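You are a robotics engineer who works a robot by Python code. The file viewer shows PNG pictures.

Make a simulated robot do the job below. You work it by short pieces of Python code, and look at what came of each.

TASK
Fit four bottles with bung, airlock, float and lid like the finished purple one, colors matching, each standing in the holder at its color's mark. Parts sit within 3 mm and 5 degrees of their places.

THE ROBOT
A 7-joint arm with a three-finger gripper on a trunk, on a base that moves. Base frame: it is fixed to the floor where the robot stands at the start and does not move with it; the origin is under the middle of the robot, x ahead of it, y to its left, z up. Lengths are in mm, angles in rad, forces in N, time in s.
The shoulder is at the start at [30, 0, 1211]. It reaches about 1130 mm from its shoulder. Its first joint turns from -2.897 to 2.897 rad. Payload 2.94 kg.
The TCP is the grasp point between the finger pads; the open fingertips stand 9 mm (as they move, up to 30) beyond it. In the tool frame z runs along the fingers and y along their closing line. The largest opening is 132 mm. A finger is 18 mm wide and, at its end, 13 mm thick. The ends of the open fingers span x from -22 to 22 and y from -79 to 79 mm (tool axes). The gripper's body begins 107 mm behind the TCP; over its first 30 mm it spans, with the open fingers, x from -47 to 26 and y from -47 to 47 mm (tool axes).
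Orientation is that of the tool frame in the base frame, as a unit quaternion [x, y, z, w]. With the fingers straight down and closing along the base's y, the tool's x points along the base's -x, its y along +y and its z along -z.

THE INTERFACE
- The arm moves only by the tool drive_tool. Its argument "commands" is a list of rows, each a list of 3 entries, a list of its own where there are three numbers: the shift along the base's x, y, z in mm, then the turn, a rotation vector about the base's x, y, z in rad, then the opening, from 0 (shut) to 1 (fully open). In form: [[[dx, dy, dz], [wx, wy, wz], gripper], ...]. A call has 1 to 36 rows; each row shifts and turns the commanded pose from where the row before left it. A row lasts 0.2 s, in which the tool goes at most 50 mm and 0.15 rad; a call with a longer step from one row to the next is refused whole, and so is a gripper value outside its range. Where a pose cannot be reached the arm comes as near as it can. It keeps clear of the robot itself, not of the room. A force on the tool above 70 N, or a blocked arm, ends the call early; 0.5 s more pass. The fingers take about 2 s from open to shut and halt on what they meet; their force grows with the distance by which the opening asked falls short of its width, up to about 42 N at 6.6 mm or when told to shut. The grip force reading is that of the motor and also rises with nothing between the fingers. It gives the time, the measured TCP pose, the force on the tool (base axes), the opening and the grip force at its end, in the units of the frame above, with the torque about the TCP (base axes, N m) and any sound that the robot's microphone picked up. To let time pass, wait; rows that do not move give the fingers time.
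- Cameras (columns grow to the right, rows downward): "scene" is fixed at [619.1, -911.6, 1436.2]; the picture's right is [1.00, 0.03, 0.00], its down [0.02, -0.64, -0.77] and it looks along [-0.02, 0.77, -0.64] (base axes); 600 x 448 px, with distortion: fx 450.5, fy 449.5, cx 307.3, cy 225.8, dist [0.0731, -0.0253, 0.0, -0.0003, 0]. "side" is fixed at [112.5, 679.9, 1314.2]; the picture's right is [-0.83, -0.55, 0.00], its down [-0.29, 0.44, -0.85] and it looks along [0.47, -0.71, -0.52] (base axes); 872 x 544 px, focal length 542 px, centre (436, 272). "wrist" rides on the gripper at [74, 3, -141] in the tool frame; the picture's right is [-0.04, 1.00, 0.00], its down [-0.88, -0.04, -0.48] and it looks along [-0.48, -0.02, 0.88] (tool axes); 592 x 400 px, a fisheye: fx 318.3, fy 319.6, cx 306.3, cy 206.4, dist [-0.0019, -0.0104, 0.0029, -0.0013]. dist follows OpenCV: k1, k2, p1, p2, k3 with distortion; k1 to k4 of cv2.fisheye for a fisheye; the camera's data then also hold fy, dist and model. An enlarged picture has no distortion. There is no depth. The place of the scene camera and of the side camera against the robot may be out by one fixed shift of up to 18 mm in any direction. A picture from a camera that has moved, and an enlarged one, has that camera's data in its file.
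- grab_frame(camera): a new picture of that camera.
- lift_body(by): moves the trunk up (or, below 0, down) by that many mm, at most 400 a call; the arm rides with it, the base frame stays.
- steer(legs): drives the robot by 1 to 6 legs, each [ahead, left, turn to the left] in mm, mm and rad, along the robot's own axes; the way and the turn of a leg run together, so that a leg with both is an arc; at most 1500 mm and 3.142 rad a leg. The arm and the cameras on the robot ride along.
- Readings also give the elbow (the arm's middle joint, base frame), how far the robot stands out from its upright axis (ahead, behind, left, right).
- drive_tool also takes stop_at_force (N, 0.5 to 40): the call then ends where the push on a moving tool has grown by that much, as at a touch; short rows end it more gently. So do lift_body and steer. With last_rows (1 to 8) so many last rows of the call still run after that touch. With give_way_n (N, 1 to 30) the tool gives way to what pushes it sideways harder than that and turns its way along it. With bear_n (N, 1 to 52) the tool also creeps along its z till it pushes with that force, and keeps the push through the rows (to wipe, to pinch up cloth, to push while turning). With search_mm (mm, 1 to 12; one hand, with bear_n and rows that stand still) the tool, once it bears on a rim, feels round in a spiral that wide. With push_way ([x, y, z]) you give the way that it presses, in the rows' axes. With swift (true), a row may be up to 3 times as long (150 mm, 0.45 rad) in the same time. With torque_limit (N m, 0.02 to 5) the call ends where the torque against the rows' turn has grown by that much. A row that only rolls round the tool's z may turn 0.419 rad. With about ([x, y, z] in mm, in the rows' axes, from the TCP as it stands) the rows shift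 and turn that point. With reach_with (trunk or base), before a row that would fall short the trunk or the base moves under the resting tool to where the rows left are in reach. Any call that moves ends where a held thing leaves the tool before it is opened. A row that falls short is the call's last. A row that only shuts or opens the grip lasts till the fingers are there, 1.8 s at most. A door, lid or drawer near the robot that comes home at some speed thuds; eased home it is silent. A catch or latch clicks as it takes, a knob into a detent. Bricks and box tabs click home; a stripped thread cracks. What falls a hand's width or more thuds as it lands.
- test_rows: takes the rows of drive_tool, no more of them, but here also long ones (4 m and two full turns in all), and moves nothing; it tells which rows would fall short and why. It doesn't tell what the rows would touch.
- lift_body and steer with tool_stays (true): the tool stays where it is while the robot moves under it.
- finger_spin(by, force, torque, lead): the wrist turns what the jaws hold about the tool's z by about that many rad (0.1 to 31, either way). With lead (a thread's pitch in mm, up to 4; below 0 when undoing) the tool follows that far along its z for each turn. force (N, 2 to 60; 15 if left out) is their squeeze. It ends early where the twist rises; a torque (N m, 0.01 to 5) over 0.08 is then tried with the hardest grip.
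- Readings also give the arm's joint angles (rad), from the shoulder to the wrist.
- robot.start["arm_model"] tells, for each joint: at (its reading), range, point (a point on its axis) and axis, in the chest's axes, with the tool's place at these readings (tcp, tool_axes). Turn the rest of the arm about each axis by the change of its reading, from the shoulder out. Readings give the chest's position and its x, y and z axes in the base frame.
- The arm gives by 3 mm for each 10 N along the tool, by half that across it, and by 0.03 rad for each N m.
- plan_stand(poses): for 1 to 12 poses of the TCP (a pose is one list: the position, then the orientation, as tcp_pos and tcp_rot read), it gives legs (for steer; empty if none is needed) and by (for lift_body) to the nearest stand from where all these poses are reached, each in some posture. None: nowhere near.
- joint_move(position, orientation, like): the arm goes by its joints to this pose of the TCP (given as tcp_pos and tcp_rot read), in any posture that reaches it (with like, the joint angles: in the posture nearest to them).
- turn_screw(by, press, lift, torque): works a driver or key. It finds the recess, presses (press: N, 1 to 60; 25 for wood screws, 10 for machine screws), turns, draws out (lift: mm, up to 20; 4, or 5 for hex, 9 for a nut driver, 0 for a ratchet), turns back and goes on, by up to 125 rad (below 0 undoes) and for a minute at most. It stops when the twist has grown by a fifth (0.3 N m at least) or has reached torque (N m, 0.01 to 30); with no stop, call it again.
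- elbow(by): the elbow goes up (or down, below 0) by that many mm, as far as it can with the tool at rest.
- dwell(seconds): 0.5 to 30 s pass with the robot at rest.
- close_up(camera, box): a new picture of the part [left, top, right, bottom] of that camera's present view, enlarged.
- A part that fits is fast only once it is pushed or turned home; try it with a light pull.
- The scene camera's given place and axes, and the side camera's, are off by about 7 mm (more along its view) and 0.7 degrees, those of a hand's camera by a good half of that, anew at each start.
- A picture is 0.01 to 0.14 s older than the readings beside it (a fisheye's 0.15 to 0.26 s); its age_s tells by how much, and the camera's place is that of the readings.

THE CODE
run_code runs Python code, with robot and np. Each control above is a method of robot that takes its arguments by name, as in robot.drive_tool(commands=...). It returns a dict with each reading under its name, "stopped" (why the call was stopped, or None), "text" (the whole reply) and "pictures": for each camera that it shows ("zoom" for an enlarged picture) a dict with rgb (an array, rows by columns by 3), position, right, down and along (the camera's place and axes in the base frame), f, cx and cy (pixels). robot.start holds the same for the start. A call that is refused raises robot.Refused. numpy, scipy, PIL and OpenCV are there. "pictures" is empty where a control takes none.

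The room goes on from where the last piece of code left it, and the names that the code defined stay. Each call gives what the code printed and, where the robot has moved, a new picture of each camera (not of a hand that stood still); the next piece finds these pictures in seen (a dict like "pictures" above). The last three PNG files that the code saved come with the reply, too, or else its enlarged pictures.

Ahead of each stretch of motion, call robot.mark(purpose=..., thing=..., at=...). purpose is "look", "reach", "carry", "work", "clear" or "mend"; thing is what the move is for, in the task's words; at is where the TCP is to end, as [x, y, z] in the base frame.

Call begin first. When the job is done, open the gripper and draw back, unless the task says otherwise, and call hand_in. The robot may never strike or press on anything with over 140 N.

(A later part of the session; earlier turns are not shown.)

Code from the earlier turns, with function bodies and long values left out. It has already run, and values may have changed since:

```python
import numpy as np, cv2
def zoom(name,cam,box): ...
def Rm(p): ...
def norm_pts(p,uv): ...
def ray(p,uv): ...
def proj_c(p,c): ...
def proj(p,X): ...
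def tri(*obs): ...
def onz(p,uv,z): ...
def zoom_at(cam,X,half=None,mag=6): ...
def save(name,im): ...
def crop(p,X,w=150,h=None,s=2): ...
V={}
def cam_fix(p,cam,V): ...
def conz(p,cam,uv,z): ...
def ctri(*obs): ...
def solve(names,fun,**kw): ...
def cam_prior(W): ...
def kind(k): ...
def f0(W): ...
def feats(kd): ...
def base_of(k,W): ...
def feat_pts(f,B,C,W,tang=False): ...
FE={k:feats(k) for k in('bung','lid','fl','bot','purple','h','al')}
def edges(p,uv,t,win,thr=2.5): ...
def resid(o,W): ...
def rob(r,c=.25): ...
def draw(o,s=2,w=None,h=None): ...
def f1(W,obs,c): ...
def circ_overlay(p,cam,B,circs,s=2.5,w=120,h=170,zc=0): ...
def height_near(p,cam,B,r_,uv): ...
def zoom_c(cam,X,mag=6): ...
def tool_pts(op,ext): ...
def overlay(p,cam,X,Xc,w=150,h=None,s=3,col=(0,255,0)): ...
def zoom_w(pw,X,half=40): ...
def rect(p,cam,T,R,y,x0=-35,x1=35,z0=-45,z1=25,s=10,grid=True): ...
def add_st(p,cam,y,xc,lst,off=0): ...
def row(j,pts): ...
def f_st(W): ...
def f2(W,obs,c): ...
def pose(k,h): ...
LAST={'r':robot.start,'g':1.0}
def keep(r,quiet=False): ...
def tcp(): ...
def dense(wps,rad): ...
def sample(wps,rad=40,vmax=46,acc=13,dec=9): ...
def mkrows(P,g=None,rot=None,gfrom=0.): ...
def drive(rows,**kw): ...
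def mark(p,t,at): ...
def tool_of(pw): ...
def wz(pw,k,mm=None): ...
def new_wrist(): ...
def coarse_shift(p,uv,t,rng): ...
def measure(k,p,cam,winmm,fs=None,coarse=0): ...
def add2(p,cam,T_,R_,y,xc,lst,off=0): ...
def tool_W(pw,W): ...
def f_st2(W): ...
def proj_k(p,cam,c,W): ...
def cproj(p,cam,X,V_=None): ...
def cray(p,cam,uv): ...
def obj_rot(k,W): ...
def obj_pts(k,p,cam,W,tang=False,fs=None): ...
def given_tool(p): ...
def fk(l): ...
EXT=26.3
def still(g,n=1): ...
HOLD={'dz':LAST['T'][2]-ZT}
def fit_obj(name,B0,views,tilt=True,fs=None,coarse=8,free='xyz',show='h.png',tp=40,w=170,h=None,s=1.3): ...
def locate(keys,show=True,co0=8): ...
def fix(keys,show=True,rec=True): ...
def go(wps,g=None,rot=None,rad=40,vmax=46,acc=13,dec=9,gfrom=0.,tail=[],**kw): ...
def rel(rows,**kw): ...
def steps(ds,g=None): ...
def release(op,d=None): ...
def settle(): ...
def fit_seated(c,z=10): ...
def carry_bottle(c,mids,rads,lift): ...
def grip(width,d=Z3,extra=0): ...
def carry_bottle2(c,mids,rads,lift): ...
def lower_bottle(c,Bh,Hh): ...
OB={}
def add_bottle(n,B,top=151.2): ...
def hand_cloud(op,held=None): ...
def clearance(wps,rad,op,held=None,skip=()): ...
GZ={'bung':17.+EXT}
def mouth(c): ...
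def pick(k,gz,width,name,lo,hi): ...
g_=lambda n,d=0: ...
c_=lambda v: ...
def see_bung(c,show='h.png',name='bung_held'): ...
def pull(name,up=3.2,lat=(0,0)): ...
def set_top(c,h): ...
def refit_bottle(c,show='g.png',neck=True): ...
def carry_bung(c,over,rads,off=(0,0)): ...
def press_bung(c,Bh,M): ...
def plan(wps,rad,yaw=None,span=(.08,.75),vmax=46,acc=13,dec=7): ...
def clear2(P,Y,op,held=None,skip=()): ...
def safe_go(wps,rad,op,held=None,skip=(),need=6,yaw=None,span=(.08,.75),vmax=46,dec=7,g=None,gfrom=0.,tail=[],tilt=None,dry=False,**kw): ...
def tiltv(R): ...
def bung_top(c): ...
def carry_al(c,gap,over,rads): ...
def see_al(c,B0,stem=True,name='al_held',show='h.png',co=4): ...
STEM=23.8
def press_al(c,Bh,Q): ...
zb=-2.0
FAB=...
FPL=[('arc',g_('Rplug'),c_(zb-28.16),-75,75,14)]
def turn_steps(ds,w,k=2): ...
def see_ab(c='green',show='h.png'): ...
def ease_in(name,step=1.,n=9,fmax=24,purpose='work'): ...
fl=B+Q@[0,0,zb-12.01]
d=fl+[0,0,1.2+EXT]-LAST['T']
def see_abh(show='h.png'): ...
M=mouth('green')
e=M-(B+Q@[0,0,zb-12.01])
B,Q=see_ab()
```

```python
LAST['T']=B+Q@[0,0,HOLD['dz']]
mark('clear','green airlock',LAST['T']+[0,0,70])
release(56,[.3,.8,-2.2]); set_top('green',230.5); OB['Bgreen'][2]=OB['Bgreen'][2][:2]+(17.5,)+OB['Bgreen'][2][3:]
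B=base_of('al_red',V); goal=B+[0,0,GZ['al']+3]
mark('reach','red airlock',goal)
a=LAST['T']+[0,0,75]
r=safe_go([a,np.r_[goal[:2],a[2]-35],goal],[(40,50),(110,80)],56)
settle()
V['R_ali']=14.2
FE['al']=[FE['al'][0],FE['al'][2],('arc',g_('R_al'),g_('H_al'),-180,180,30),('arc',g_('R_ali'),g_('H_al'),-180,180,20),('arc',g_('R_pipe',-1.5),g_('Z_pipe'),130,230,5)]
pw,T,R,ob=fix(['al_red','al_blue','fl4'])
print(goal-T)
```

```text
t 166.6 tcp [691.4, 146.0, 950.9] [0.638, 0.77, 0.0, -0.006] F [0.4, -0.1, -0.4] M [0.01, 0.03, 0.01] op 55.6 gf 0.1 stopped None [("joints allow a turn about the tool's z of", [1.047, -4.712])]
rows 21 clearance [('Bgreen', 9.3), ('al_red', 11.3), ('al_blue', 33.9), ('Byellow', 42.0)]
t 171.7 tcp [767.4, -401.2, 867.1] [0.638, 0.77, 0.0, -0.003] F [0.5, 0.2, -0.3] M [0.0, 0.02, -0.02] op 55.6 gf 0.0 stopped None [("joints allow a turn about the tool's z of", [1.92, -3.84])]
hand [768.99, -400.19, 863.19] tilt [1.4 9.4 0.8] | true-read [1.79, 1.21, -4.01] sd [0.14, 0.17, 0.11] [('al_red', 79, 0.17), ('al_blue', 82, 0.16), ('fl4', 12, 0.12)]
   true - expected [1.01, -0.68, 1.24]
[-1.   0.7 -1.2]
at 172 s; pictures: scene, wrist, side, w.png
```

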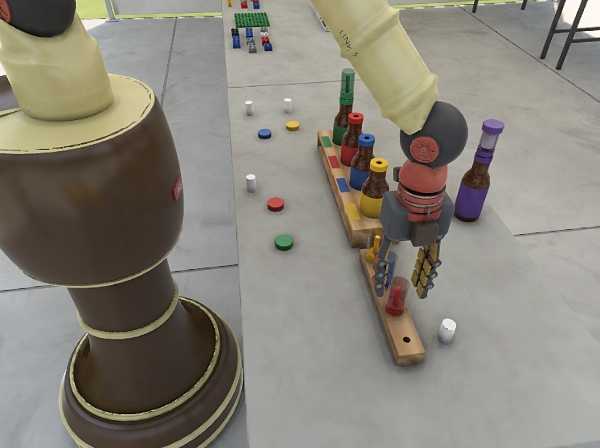

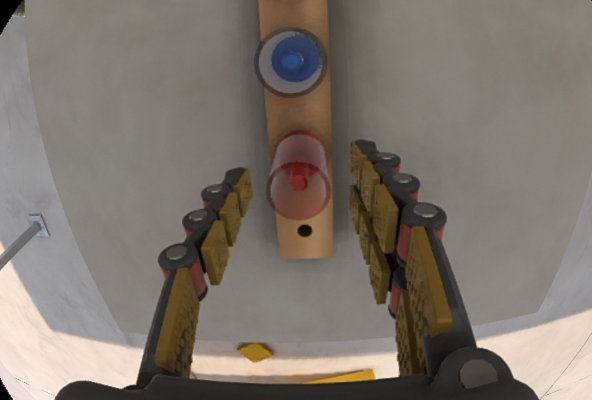

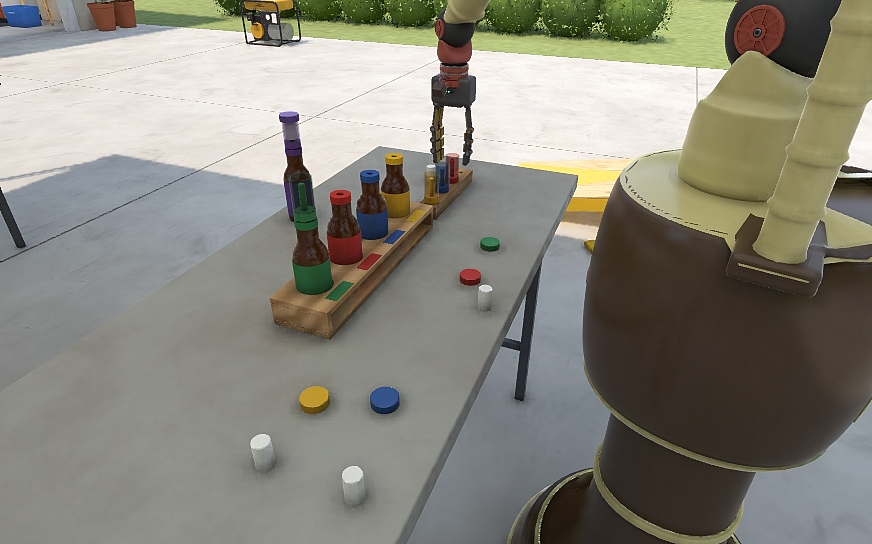

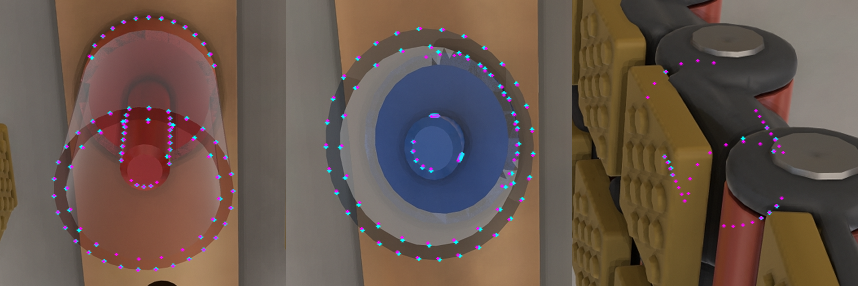

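```python
r=pick('al_red',GZ['al'],24,'red airlock',30,35)
HOLD['dz']=GZ['al']-V['Z_al']
def hover_al(c):
    M=carry_al(c,5,20,[(120,110),(60,18)])
    B0=LAST['T']-[0,0,HOLD['dz']]
    Bh,Q,vs=see_al(c,B0)
    see_bung(c,name='bung_s'+c,show=None)
    print('tip - hole',np.round(Bh+Q@[0,0,-STEM]-bung_top(c),2)); return Bh,Q
Bh,Q=hover_al('red')
```

```text
t 174.4 tcp [766.0, -400.9, 862.3] [0.637, 0.771, -0.001, -0.005] F [-0.7, -0.4, -0.2] M [0.0, -0.02, 0.0] op 31.6 gf 40.6 stopped None [('mean force', [-0.1, 0.02, -0.15]), ("joints allow a turn about the tool's z of", [1.92, -3.84])]
rows 19 clearance [('Bred', 5.0), ('Bblue', 25.0), ('Byellow', 25.0), ('al_blue', 28.3)]
t 179.5 tcp [709.6, 50.0, 1033.0] [0.637, 0.771, 0.0, -0.005] F [0.0, 0.2, -0.8] M [0.02, -0.01, 0.03] op 31.6 gf 40.8 stopped None [('mean force', [-0.39, -0.03, -0.37]), ("joints allow a turn about the tool's z of", [1.222, -4.538])]
al_held [709.75, 55.01, 962.29] tilt mrad [np.float64(1.5), np.float64(-1.3)] sd [0.03, 0.04, 0.04, 1.54, 0.87] [('scene', 73, 73, 0.08), ('side', 73, 73, 0.1)]
bung_sred [710.03, 54.39, 904.09] tilt mrad [np.float64(1.0), np.float64(1.1)] sd [0.06, 0.07, 0.02, 1.93, 2.19] [('scene', 55, 58, 0.05), ('side', 53, 58, 0.04)]
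flange bottom over mouth [ 0.1 -0.   0.1]
tip - hole [-0.3  0.7  6.2]
at 180 s; pictures: scene, wrist, side, h.png
```

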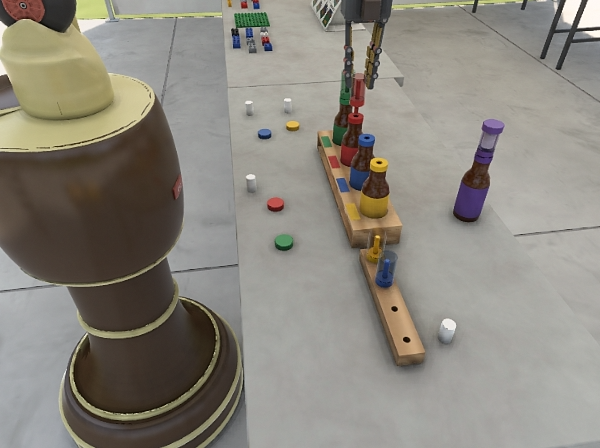

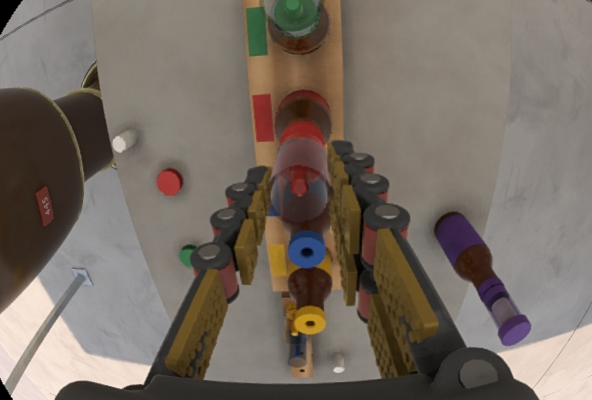

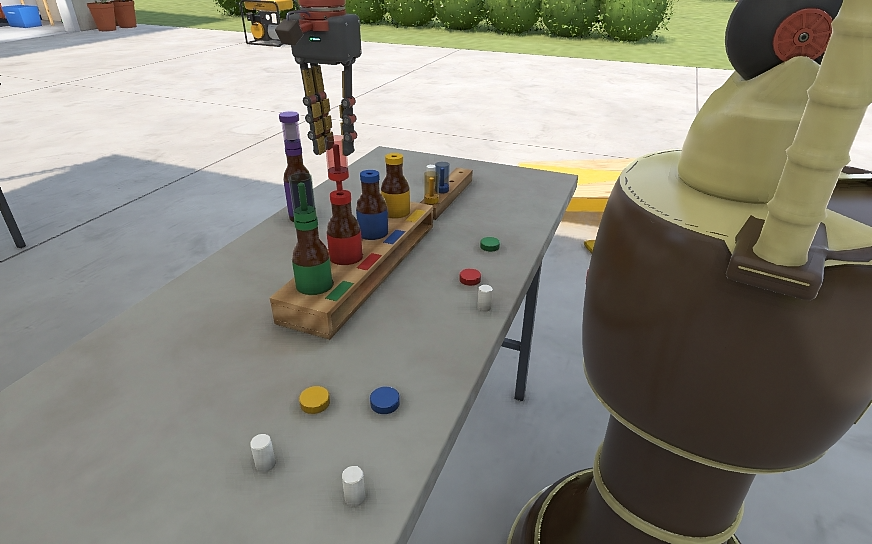

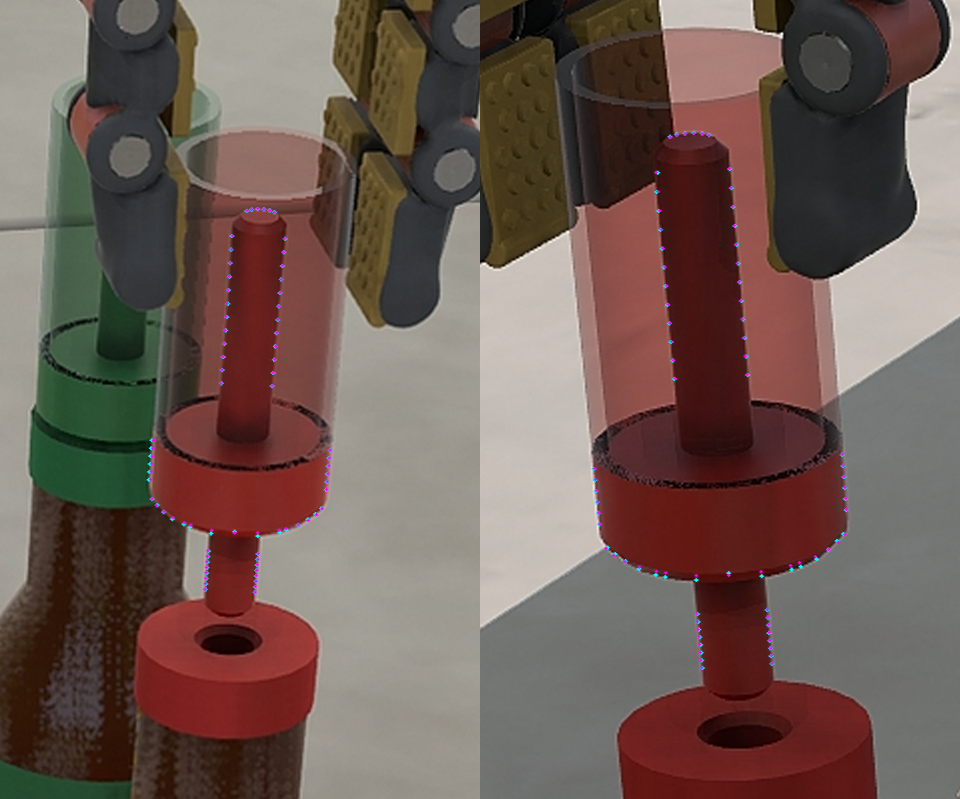

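```python
def radial():
    d=LAST['T'][:2]-np.array([148,-117]); return d/np.linalg.norm(d)
def ease_in(name,step=1.2,n=9,fmax=16,purpose='work'):
    tot=0; rd=radial()*-.12*step
    for i in range(n):
        r=robot.drive_tool(commands=steps([[rd[0],rd[1],-step]])); keep(r,True); tot+=step
        print(round(tot,1),r['t'],r['tcp_pos'],r['ft_force'],r['wrist_torque'],r.get('heard'),r['stopped'])
        if r.get('heard') or r['ft_force'][2]>fmax or r['stopped']: break
    return r,tot
def press_al(c,Bh,Q):
    M=bung_top(c); tip=Bh+Q@[0,0,-STEM]; e=M-tip; D=(Bh[2]-M[2]-2.0)/1.007+1.0; gap=tip[2]-M[2]
    mark('work',c+' airlock',LAST['T']+[e[0],e[1],-D+1])
    rest=D-gap-4-3
    r=rel(steps([[e[0]*.6,e[1]*.6,-gap*.4],[e[0]*.4,e[1]*.4,-gap*.5],[0,0,-gap*.1-1.5],[0,0,-2.5]]+[[0,0,-rest/4]]*4+[[0,0,-1.8],[0,0,-1.2]]),stop_at_force=7)
    tot=0
    if not r.get('heard') and not r['stopped']: r,tot=ease_in(c+' airlock')
    B,Q,vs=see_al(c,M+[0,0,2],stem=False,co=3); print('over bung top',B-M)
    return r,B,tot
r,B,tot=press_al('red',Bh,Q)
```

```text
t 181.7 tcp [708.9, 50.9, 1005.5] [0.637, 0.771, 0.0, -0.005] F [0.3, -0.9, 3.0] M [0.0, -0.01, 0.0] op 31.6 gf 40.7 stopped None [("joints allow a turn about the tool's z of", [1.222, -4.538]), ('heard', 'snap')]
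al_held [710.3, 54.26, 934.47] tilt mrad [np.float64(-1.3), np.float64(1.1)] sd [0.05, 0.08, 0.03, 2.68, 1.59] [('scene', 54, 57, 0.05), ('side', 57, 57, 0.05)]
over bung top [ 0.2 -0.1  2.2]
at 182 s; pictures: scene, wrist, side, h.png
```

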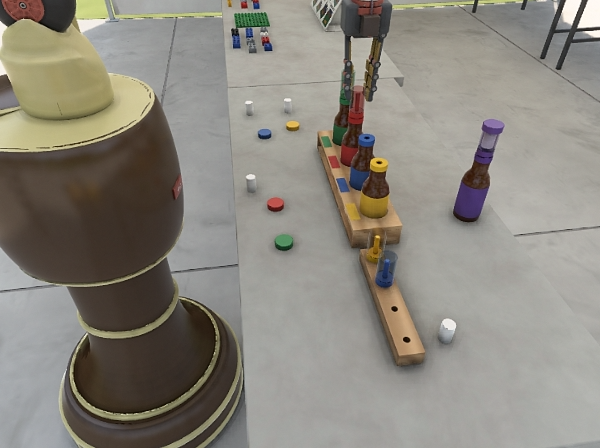

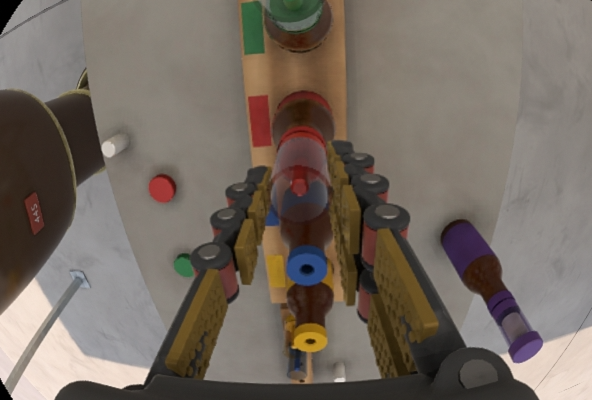

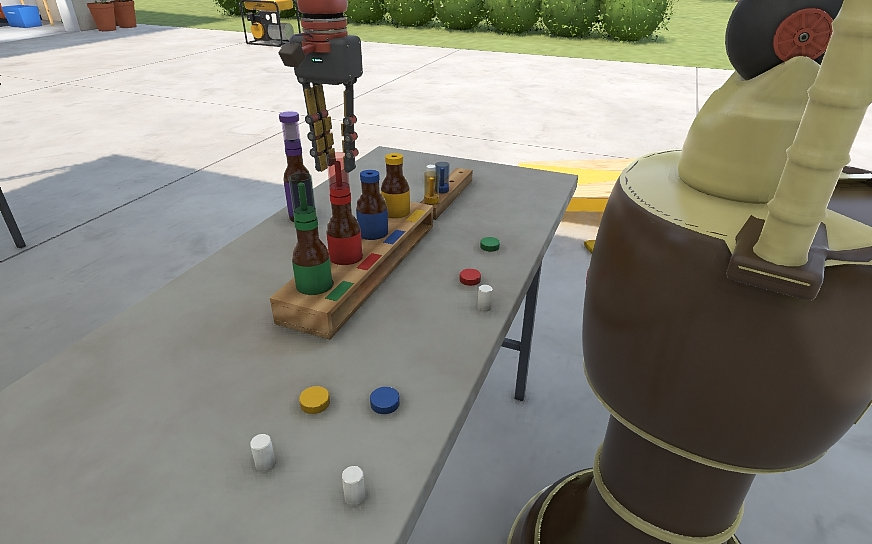

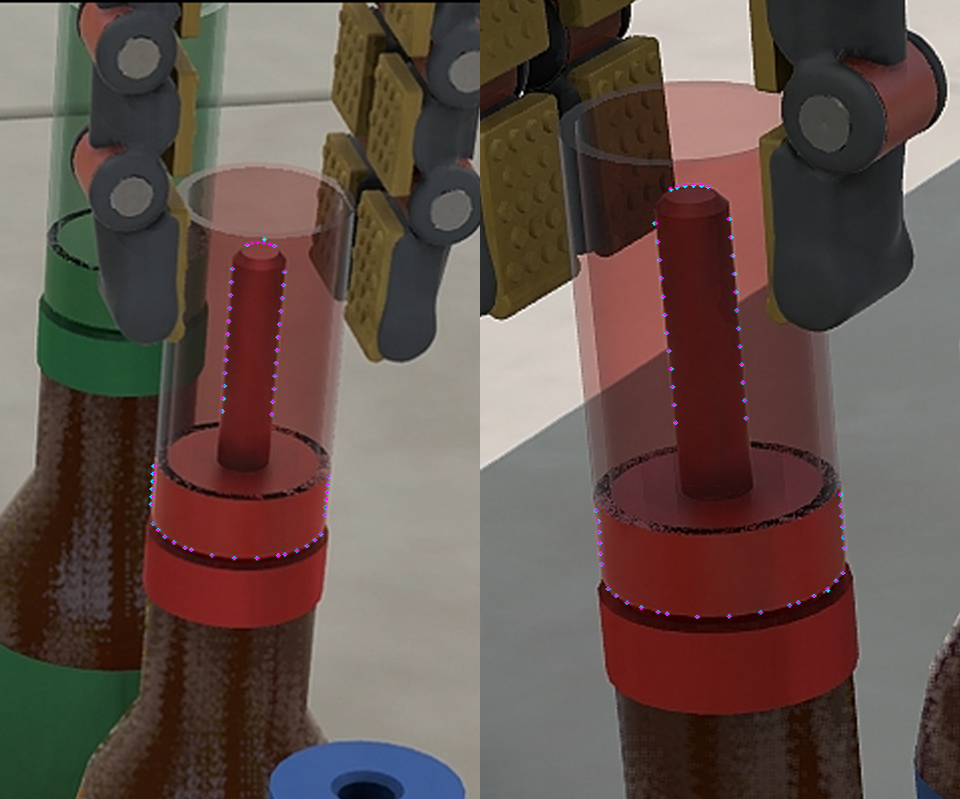

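```python
def finish_al(c,B,tot):
    M=bung_top(c); LAST['T']=B+[0,0,HOLD['dz']]
    over=max(0,LAST['r']['ft_force'][2])/2.6
    f=pull(c+' airlock',over+3.)
    assert f<-2.3 and not LAST['r'].get('heard'),'pull'
    B,Q,vs=see_al(c,M+[0,0,4],stem=False,co=3,show='g.png'); print('over bung top',B-M)
    LAST['T']=B+[0,0,HOLD['dz']]
    lat=np.clip((base_of('h_'+c,V)-B)[:2],-1.2,1.2)
    mark('clear',c+' airlock',LAST['T']+[0,0,40])
    release(56,[lat[0],lat[1],-(B[2]-M[2]-2)-.5]); set_top(c,229.9)
def reach_al(c,keys):
    B=base_of('al_'+c,V); goal=B+[0,0,GZ['al']+3]
    mark('reach',c+' airlock',goal)
    a=LAST['T']+[0,0,34]
    r=safe_go([a,np.r_[goal[:2],a[2]-25],goal],[(22,40),(75,85)],56)
    settle()
    pw,T,R,ob=fix(keys); print(goal-T)
finish_al('red',B,tot)
reach_al('blue',['al_blue','al_yellow','lid_green'])
```

```text
t 182.6 tcp [709.4, 48.6, 1006.3] [0.637, 0.771, -0.001, -0.005] F [0.3, -0.3, -3.0] M [0.0, 0.01, -0.01] op 31.6 gf 40.7 stopped None [('mean force', [-0.08, -0.15, -3.4]), ("joints allow a turn about the tool's z of", [1.222, -4.538])]
al_held [709.93, 53.15, 935.71] tilt mrad [np.float64(-1.3), np.float64(0.9)] sd [0.05, 0.08, 0.03, 2.73, 1.58] [('scene', 54, 57, 0.07), ('side', 57, 57, 0.06)]
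over bung top [-0.1 -1.2  3.5]
t 183.7 tcp [710.4, 49.6, 1004.3] [0.637, 0.771, -0.001, -0.005] F [0.0, -0.1, 0.0] M [0.0, -0.01, -0.04] op 56.1 gf 0.1 stopped None [("joints allow a turn about the tool's z of", [1.222, -4.538])]
rows 17 clearance [('Bred', 10.1), ('al_blue', 11.3), ('al_yellow', 34.0), ('rack', 45.0)]
t 188.3 tcp [753.0, -337.4, 867.3] [0.638, 0.77, -0.002, -0.005] F [-0.6, 0.0, 0.1] M [0.01, 0.01, -0.01] op 56.1 gf 0.2 stopped None [("joints allow a turn about the tool's z of", [1.92, -4.014])]
hand [755.34, -334.64, 862.97] tilt [ 2.2 13.1  1.8] | true-read [2.34, 2.76, -4.23] sd [0.18, 0.16, 0.12] [('al_blue', 79, 0.18), ('al_yellow', 85, 0.16)]
   true - expected [-0.14, 0.62, 1.03]
[ 0.1 -0.6 -1. ]
at 189 s; pictures: scene, wrist, side, g.png, w.png
```

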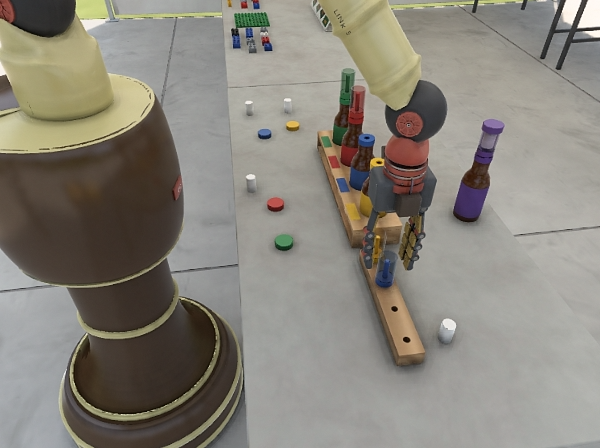

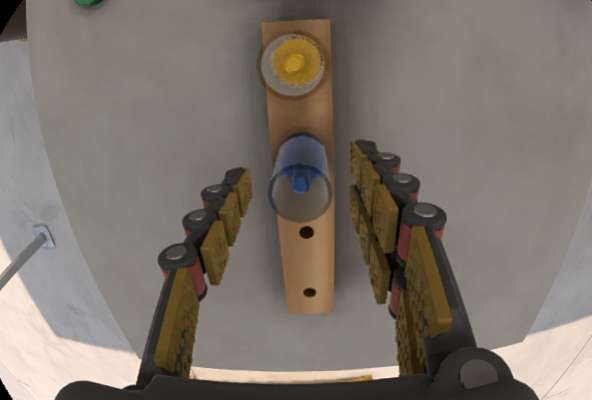

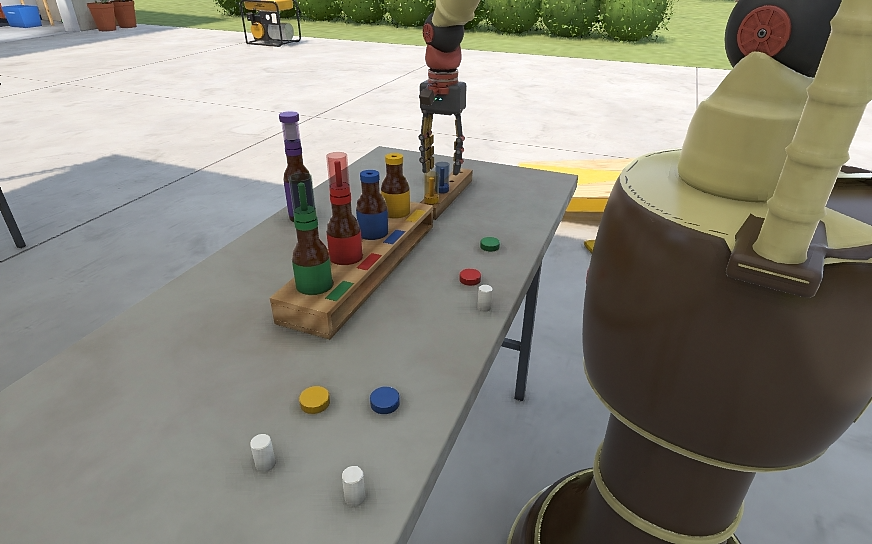

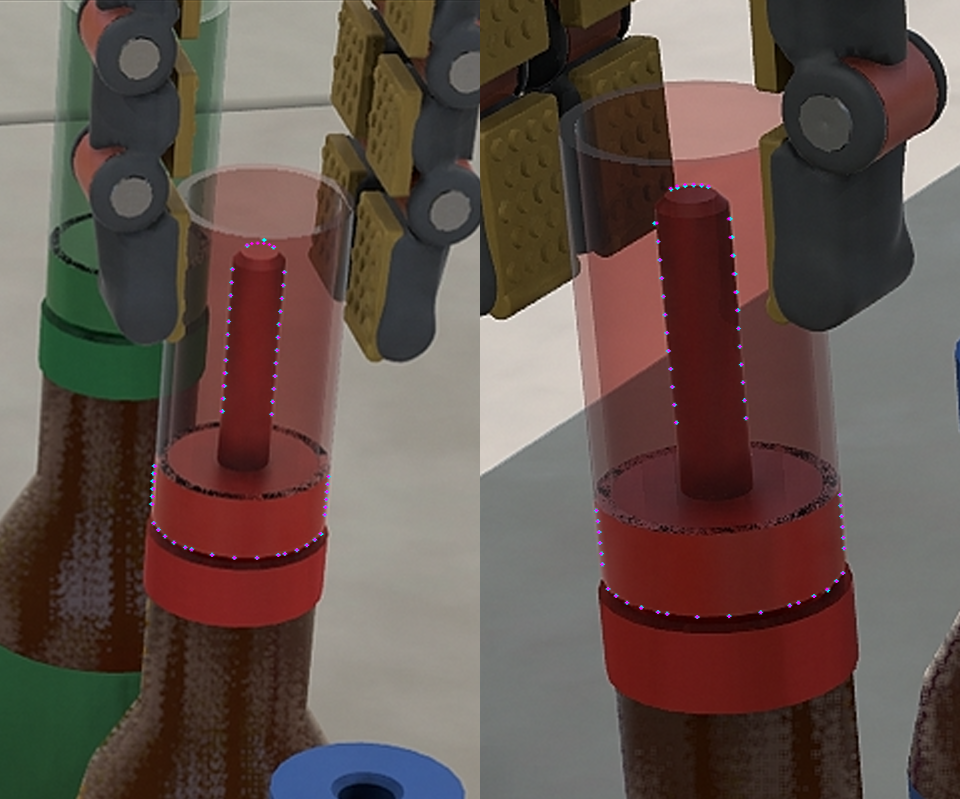

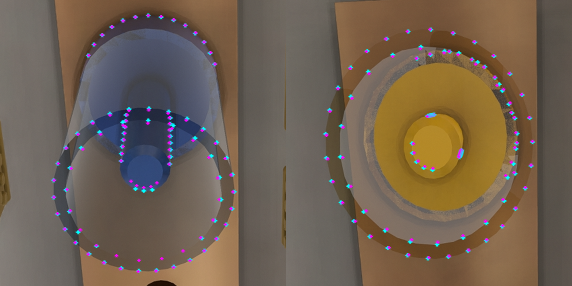

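```python
r=pick('al_blue',GZ['al'],24,'blue airlock',30,35)
HOLD['dz']=GZ['al']-V['Z_al']
Bh,Q=hover_al('blue')
```

```text
t 190.9 tcp [753.8, -337.1, 861.3] [0.638, 0.77, 0.001, -0.004] F [0.2, -0.2, -0.2] M [-0.05, -0.01, -0.03] op 31.5 gf 40.7 stopped None [('mean force', [0.02, -0.18, -0.14]), ("joints allow a turn about the tool's z of", [1.92, -4.014])]
rows 15 clearance [('Bblue', 5.0), ('Byellow', 25.0), ('al_yellow', 28.4), ('Bred', 63.7)]
t 195.3 tcp [728.4, -49.9, 1031.4] [0.638, 0.77, -0.001, -0.004] F [0.1, -0.6, 0.3] M [0.04, -0.04, 0.01] op 31.5 gf 40.1 stopped None [('mean force', [0.15, 0.08, -0.26]), ("joints allow a turn about the tool's z of", [1.396, -4.363])]
al_held [728.72, -45.52, 962.1] tilt mrad [np.float64(-0.0), np.float64(4.8)] sd [0.03, 0.04, 0.05, 1.59, 0.85] [('scene', 68, 73, 0.08), ('side', 72, 73, 0.07)]
bung_sblue [728.89, -46.02, 904.12] tilt mrad [np.float64(1.9), np.float64(0.4)] sd [0.07, 0.07, 0.02, 1.98, 2.3] [('scene', 56, 58, 0.05), ('side', 56, 58, 0.06)]
flange bottom over mouth [ 0.1 -0.   0.1]
tip - hole [-0.3  0.6  6. ]
at 195 s; pictures: scene, wrist, side, h.png
```

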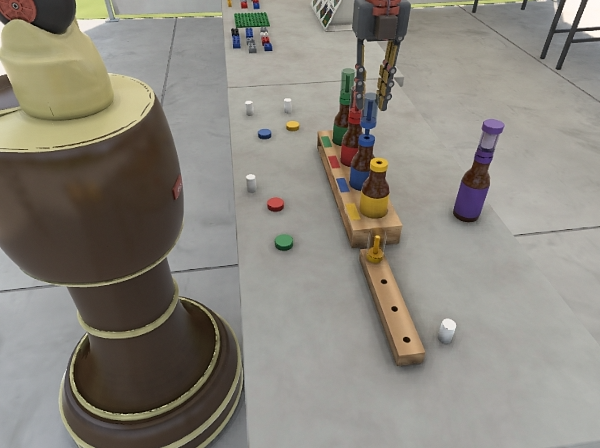

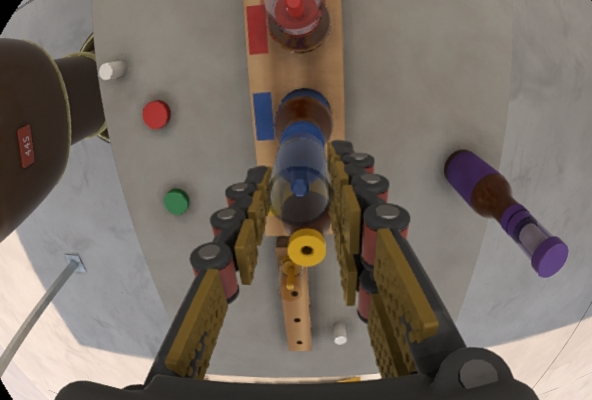

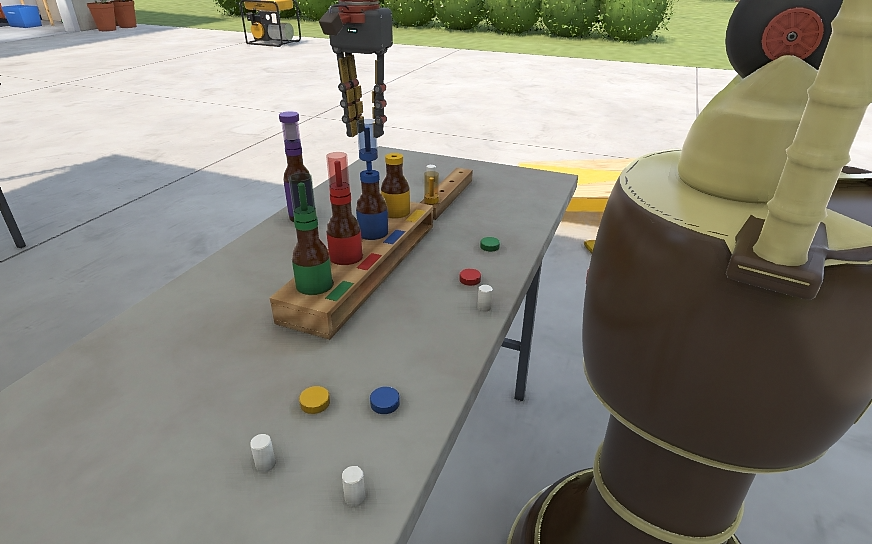

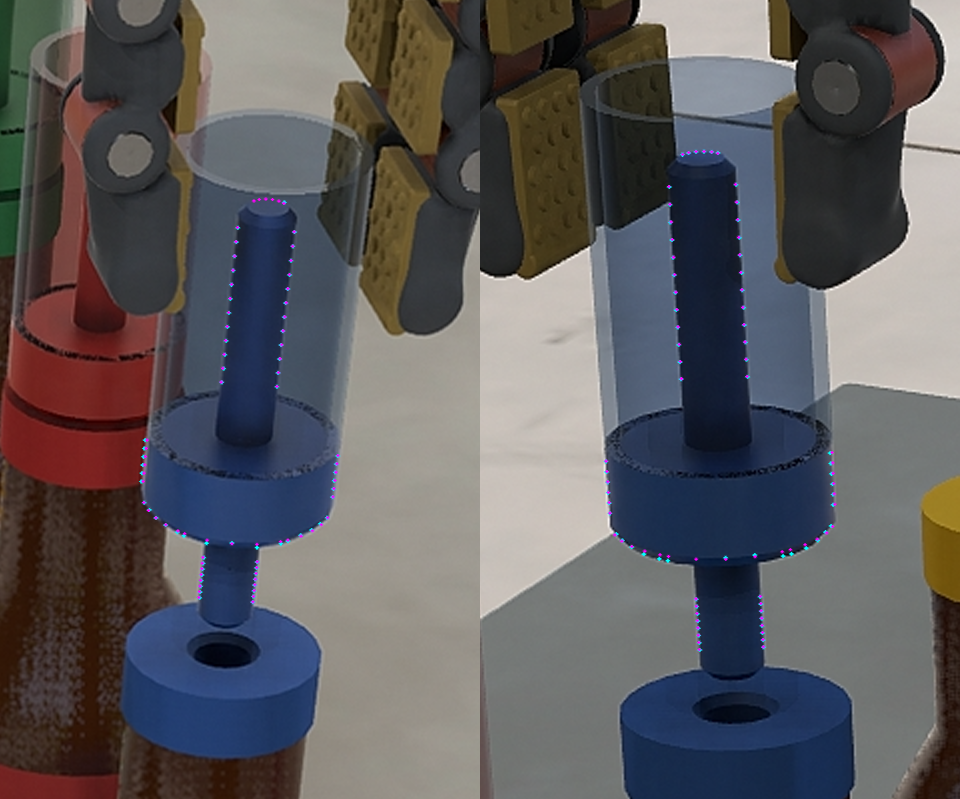

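```python
def press_al(c,Bh,Q):
    M=bung_top(c); tip=Bh+Q@[0,0,-STEM]; e=M-tip; D=(Bh[2]-M[2]-2.0)/1.007+1.0; gap=tip[2]-M[2]
    w=-np.array([V['al_held.ax'],V['al_held.ay'],0])*1e-3*.85
    if np.linalg.norm(w)<.003: w=w*0
    e=e+np.cross(w,[0,0,HOLD['dz']+STEM])
    mark('work',c+' airlock',LAST['T']+[e[0],e[1],-D+1])
    rest=D-gap-4-3
    r=rel(turn_steps([[e[0]*.5,e[1]*.5,-gap*.4],[e[0]*.5,e[1]*.5,-gap*.5],[0,0,-gap*.1-1.5],[0,0,-2.5]]+[[0,0,-rest/4]]*4+[[0,0,-1.8],[0,0,-1.2]],w),stop_at_force=7)
    tot=0
    if not r.get('heard') and not r['stopped']: r,tot=ease_in(c+' airlock')
    B,Q,vs=see_al(c,M+[0,0,2],stem=False,co=3); print('over bung top',B-M)
    return r,B,tot
r,B,tot=press_al('blue',Bh,Q)
assert r.get('heard')=='snap'
finish_al('blue',B,tot)
reach_al('yellow',['al_yellow','lid_green','lid_red'])
```

```text
t 198.1 tcp [728.6, -48.3, 1004.2] [0.637, 0.771, 0.001, -0.002] F [-0.4, -0.6, 0.5] M [0.0, 0.06, -0.02] op 31.5 gf 40.0 stopped stopped in row 10: the force on the tool changed by as much as was asked; the commanded pose now lies on the row's line, as far along as the tool got [("joints allow a turn about the tool's z of", [1.396, -4.363]), ('heard', 'snap'), ('stopped in row 10', "the force on the tool changed by as much as was asked; the commanded pose now lies on the row's line, as far along as the tool got")]
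al_held [729.41, -45.9, 934.47] tilt mrad [np.float64(-0.7), np.float64(1.4)] sd [0.05, 0.08, 0.04, 2.68, 1.53] [('scene', 57, 57, 0.06), ('side', 57, 57, 0.08)]
over bung top [0.5 0.2 2.2]
t 199.0 tcp [728.1, -50.6, 1006.0] [0.637, 0.771, 0.001, -0.001] F [-0.1, 1.2, -2.1] M [0.02, 0.0, -0.02] op 31.5 gf 40.5 stopped None [('mean force', [0.1, 0.25, -2.97]), ("joints allow a turn about the tool's z of", [1.396, -4.363])]
al_held [729.52, -45.98, 936.79] tilt mrad [np.float64(-2.1), np.float64(-0.5)] sd [0.05, 0.08, 0.04, 2.72, 1.55] [('scene', 57, 57, 0.05), ('side', 57, 57, 0.07)]
over bung top [0.6 0.1 4.5]
t 200.1 tcp [728.2, -50.4, 1004.5] [0.637, 0.771, 0.0, -0.001] F [0.1, -1.0, 0.4] M [0.0, -0.01, 0.0] op 55.9 gf 0.1 stopped None [("joints allow a turn about the tool's z of", [1.396, -4.363])]
rows 13 clearance [('Bblue', 8.6), ('al_yellow', 11.3), ('Byellow', 41.6), ('holder', 44.7)]
t 203.7 tcp [740.8, -274.5, 864.6] [0.637, 0.771, 0.001, -0.002] F [-0.5, 0.2, -0.1] M [-0.03, 0.02, -0.01] op 55.9 gf 0.1 stopped None [("joints allow a turn about the tool's z of", [1.745, -4.014])]
hand [742.33, -272.0, 861.27] tilt [8.4 4.  0.1] | true-read [1.53, 2.5, -3.43] sd [0.16, 0.26, 0.17] [('al_yellow', 81, 0.11), ('lid_green', 46, 0.12)]
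   true - expected [-0.65, -1.09, -0.67]
[0.6 1.1 0.7]
at 204 s; pictures: scene, wrist, side, h.png, g.png, w.png
```

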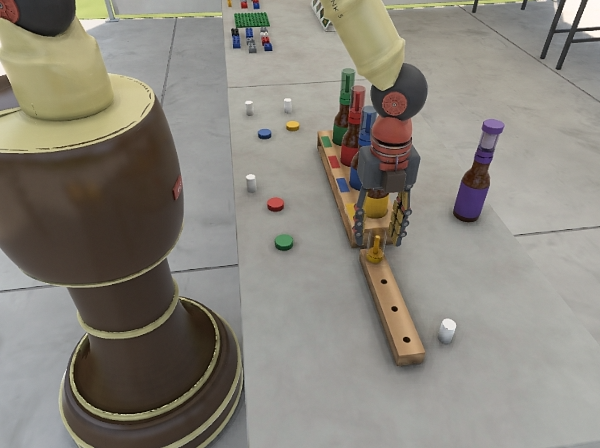

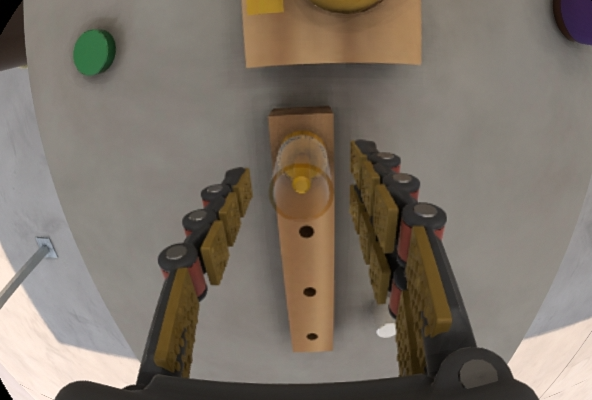

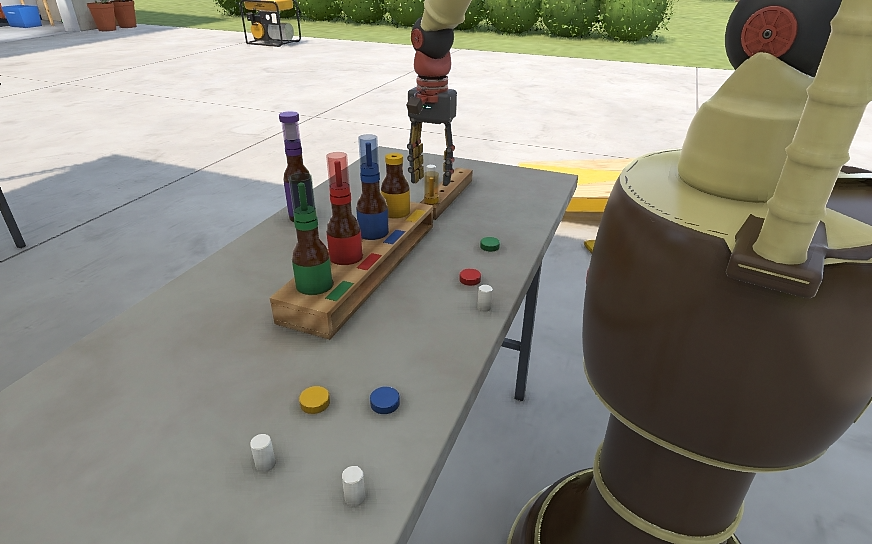

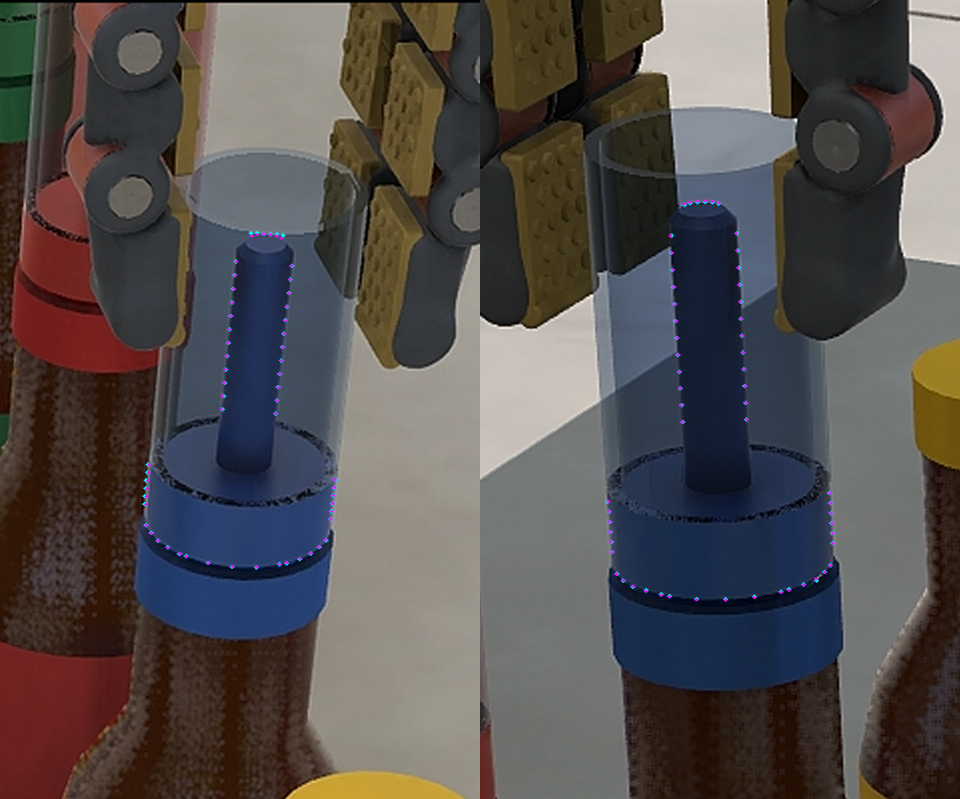

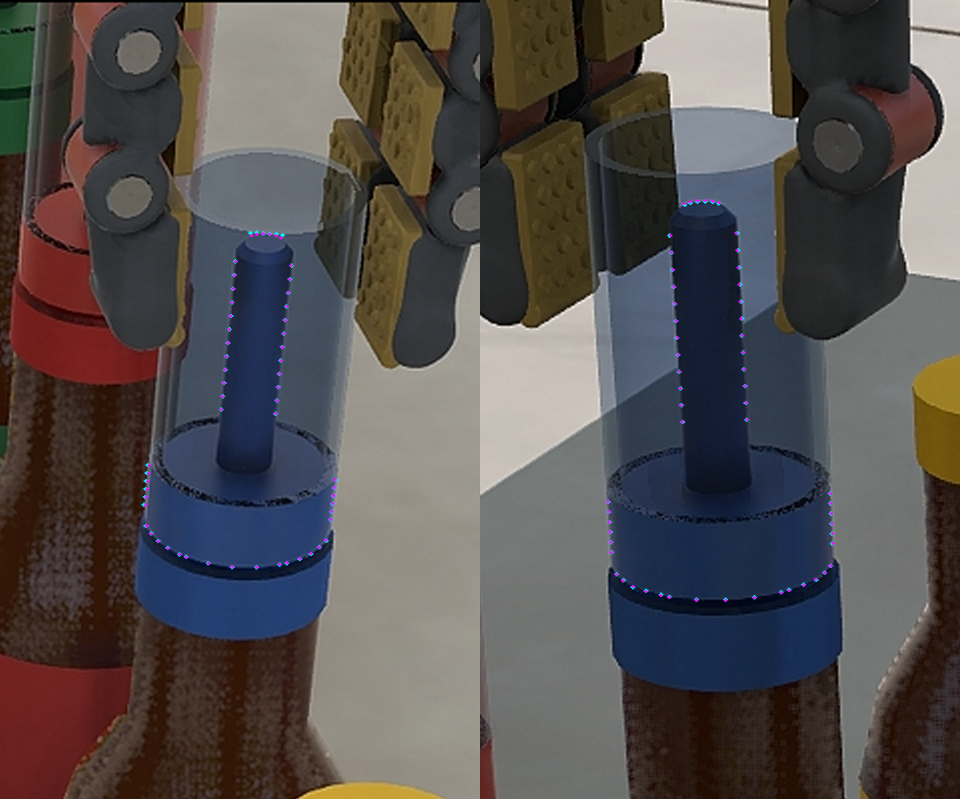

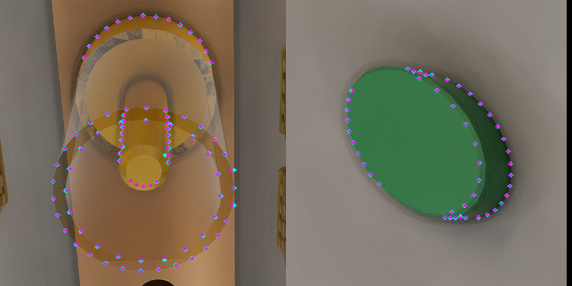

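```python
r=pick('al_yellow',GZ['al'],24,'yellow airlock',30,35)
HOLD['dz']=GZ['al']-V['Z_al']
Bh,Q=hover_al('yellow')
```

```text
t 206.6 tcp [742.1, -272.6, 863.0] [0.637, 0.771, 0.0, -0.003] F [0.2, -0.5, 0.8] M [0.04, 0.01, 0.0] op 31.5 gf 40.6 stopped None [('mean force', [0.19, 0.15, -0.13]), ("joints allow a turn about the tool's z of", [1.745, -4.014])]
rows 12 clearance [('Byellow', 5.0), ('holder', 42.5), ('Bblue', 62.8), ('lid_green', 159.1)]
t 210.3 tcp [745.8, -147.0, 1032.9] [0.637, 0.771, 0.0, -0.003] F [0.1, -0.5, -0.6] M [0.04, 0.01, -0.02] op 31.5 gf 40.4 stopped None [('mean force', [-0.24, 0.11, -0.35]), ("joints allow a turn about the tool's z of", [1.571, -4.189])]
al_held [747.13, -143.81, 961.52] tilt mrad [np.float64(-2.3), np.float64(2.8)] sd [0.03, 0.05, 0.04, 1.85, 0.99] [('scene', 72, 73, 0.16), ('side', 73, 73, 0.09)]
bung_syellow [747.2, -144.25, 904.1] tilt mrad [np.float64(1.8), np.float64(2.9)] sd [0.06, 0.08, 0.02, 1.96, 2.19] [('scene', 54, 58, 0.04), ('side', 57, 58, 0.04)]
flange bottom over mouth [0.1 0.1 0.2]
tip - hole [-0.2  0.4  5.5]
at 210 s; pictures: scene, wrist, side, h.png
```

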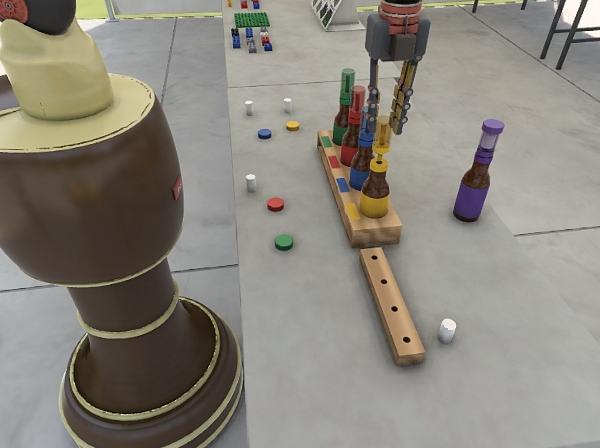

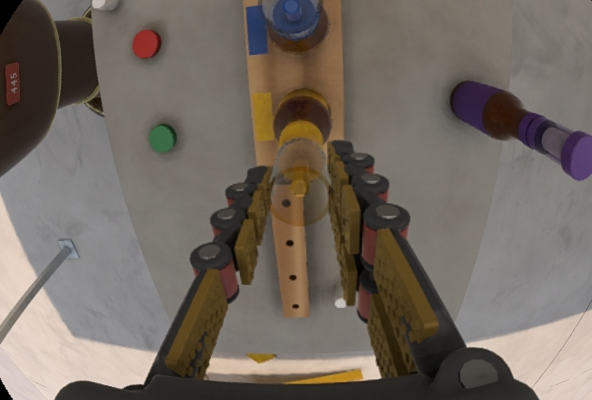

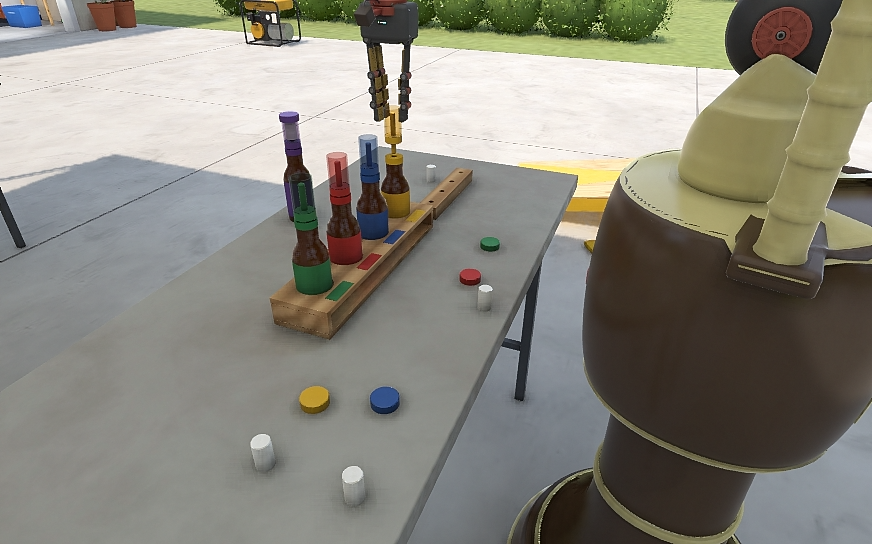

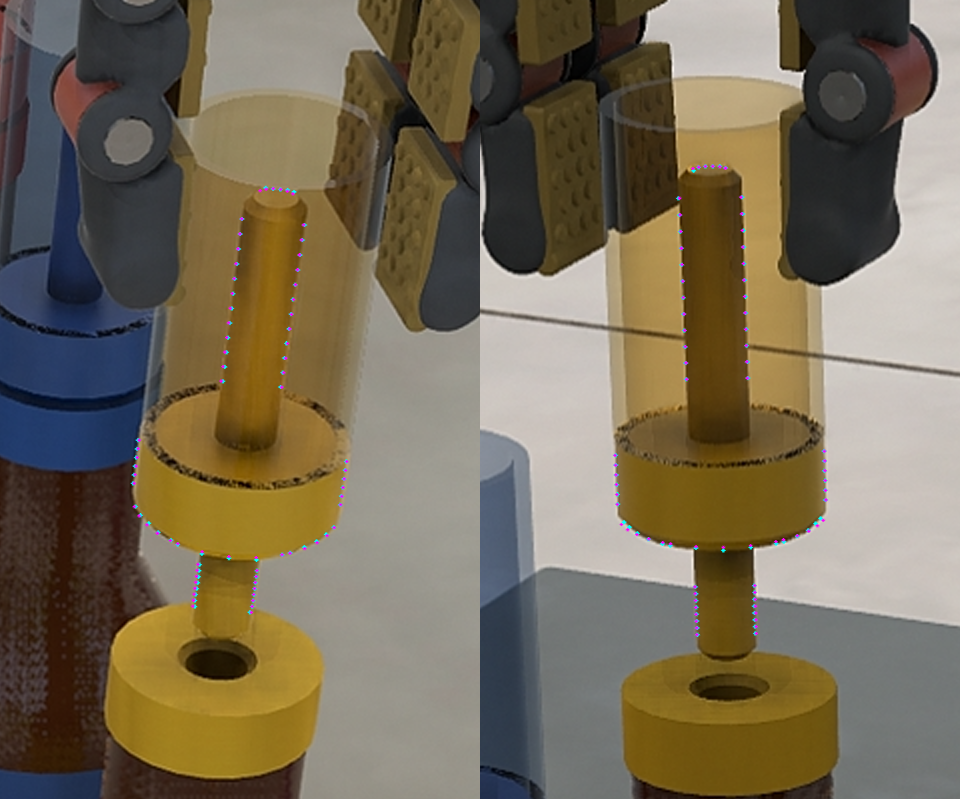

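```python
r,B,tot=press_al('yellow',Bh,Q)
assert r.get('heard')=='snap'
finish_al('yellow',B,tot)
GZ['fl']=V['H_fl']-8.5+EXT
B=base_of('fl4',V); goal=B+[0,0,GZ['fl']+4]
mark('reach','float',goal)
a=LAST['T']+[0,0,40]
r=safe_go([a,np.r_[goal[:2],a[2]-40],goal],[(16,50),(110,110)],46,g=46/132,gfrom=.3,need=3)
settle()
pw,T,R,ob=fix(['fl4']); print(goal-T)
```

```text
t 212.7 tcp [745.8, -147.7, 1005.9] [0.637, 0.771, 0.003, -0.001] F [1.0, 0.6, 3.0] M [0.04, 0.02, -0.04] op 31.5 gf 40.6 stopped None [("joints allow a turn about the tool's z of", [1.571, -4.189])]
1.2 213.2 [745.5, -146.6, 1004.3] [-0.8, 0.2, 3.6] [-0.01, 0.09, -0.03] snap, pop None
al_held [747.22, -144.08, 931.98] tilt mrad [np.float64(3.2), np.float64(2.8)] sd [0.05, 0.11, 0.04, 3.33, 1.5] [('scene', 49, 57, 0.1), ('side', 55, 57, 0.11)]
over bung top [-0.1  0.2 -0.3]
Traceback (most recent call last):
  File "code74", line 3, in <module>
    assert r.get('heard')=='snap'
           ^^^^^^^^^^^^^^^^^^^^^^
AssertionError
at 213 s; pictures: scene, wrist, side, h.png
```

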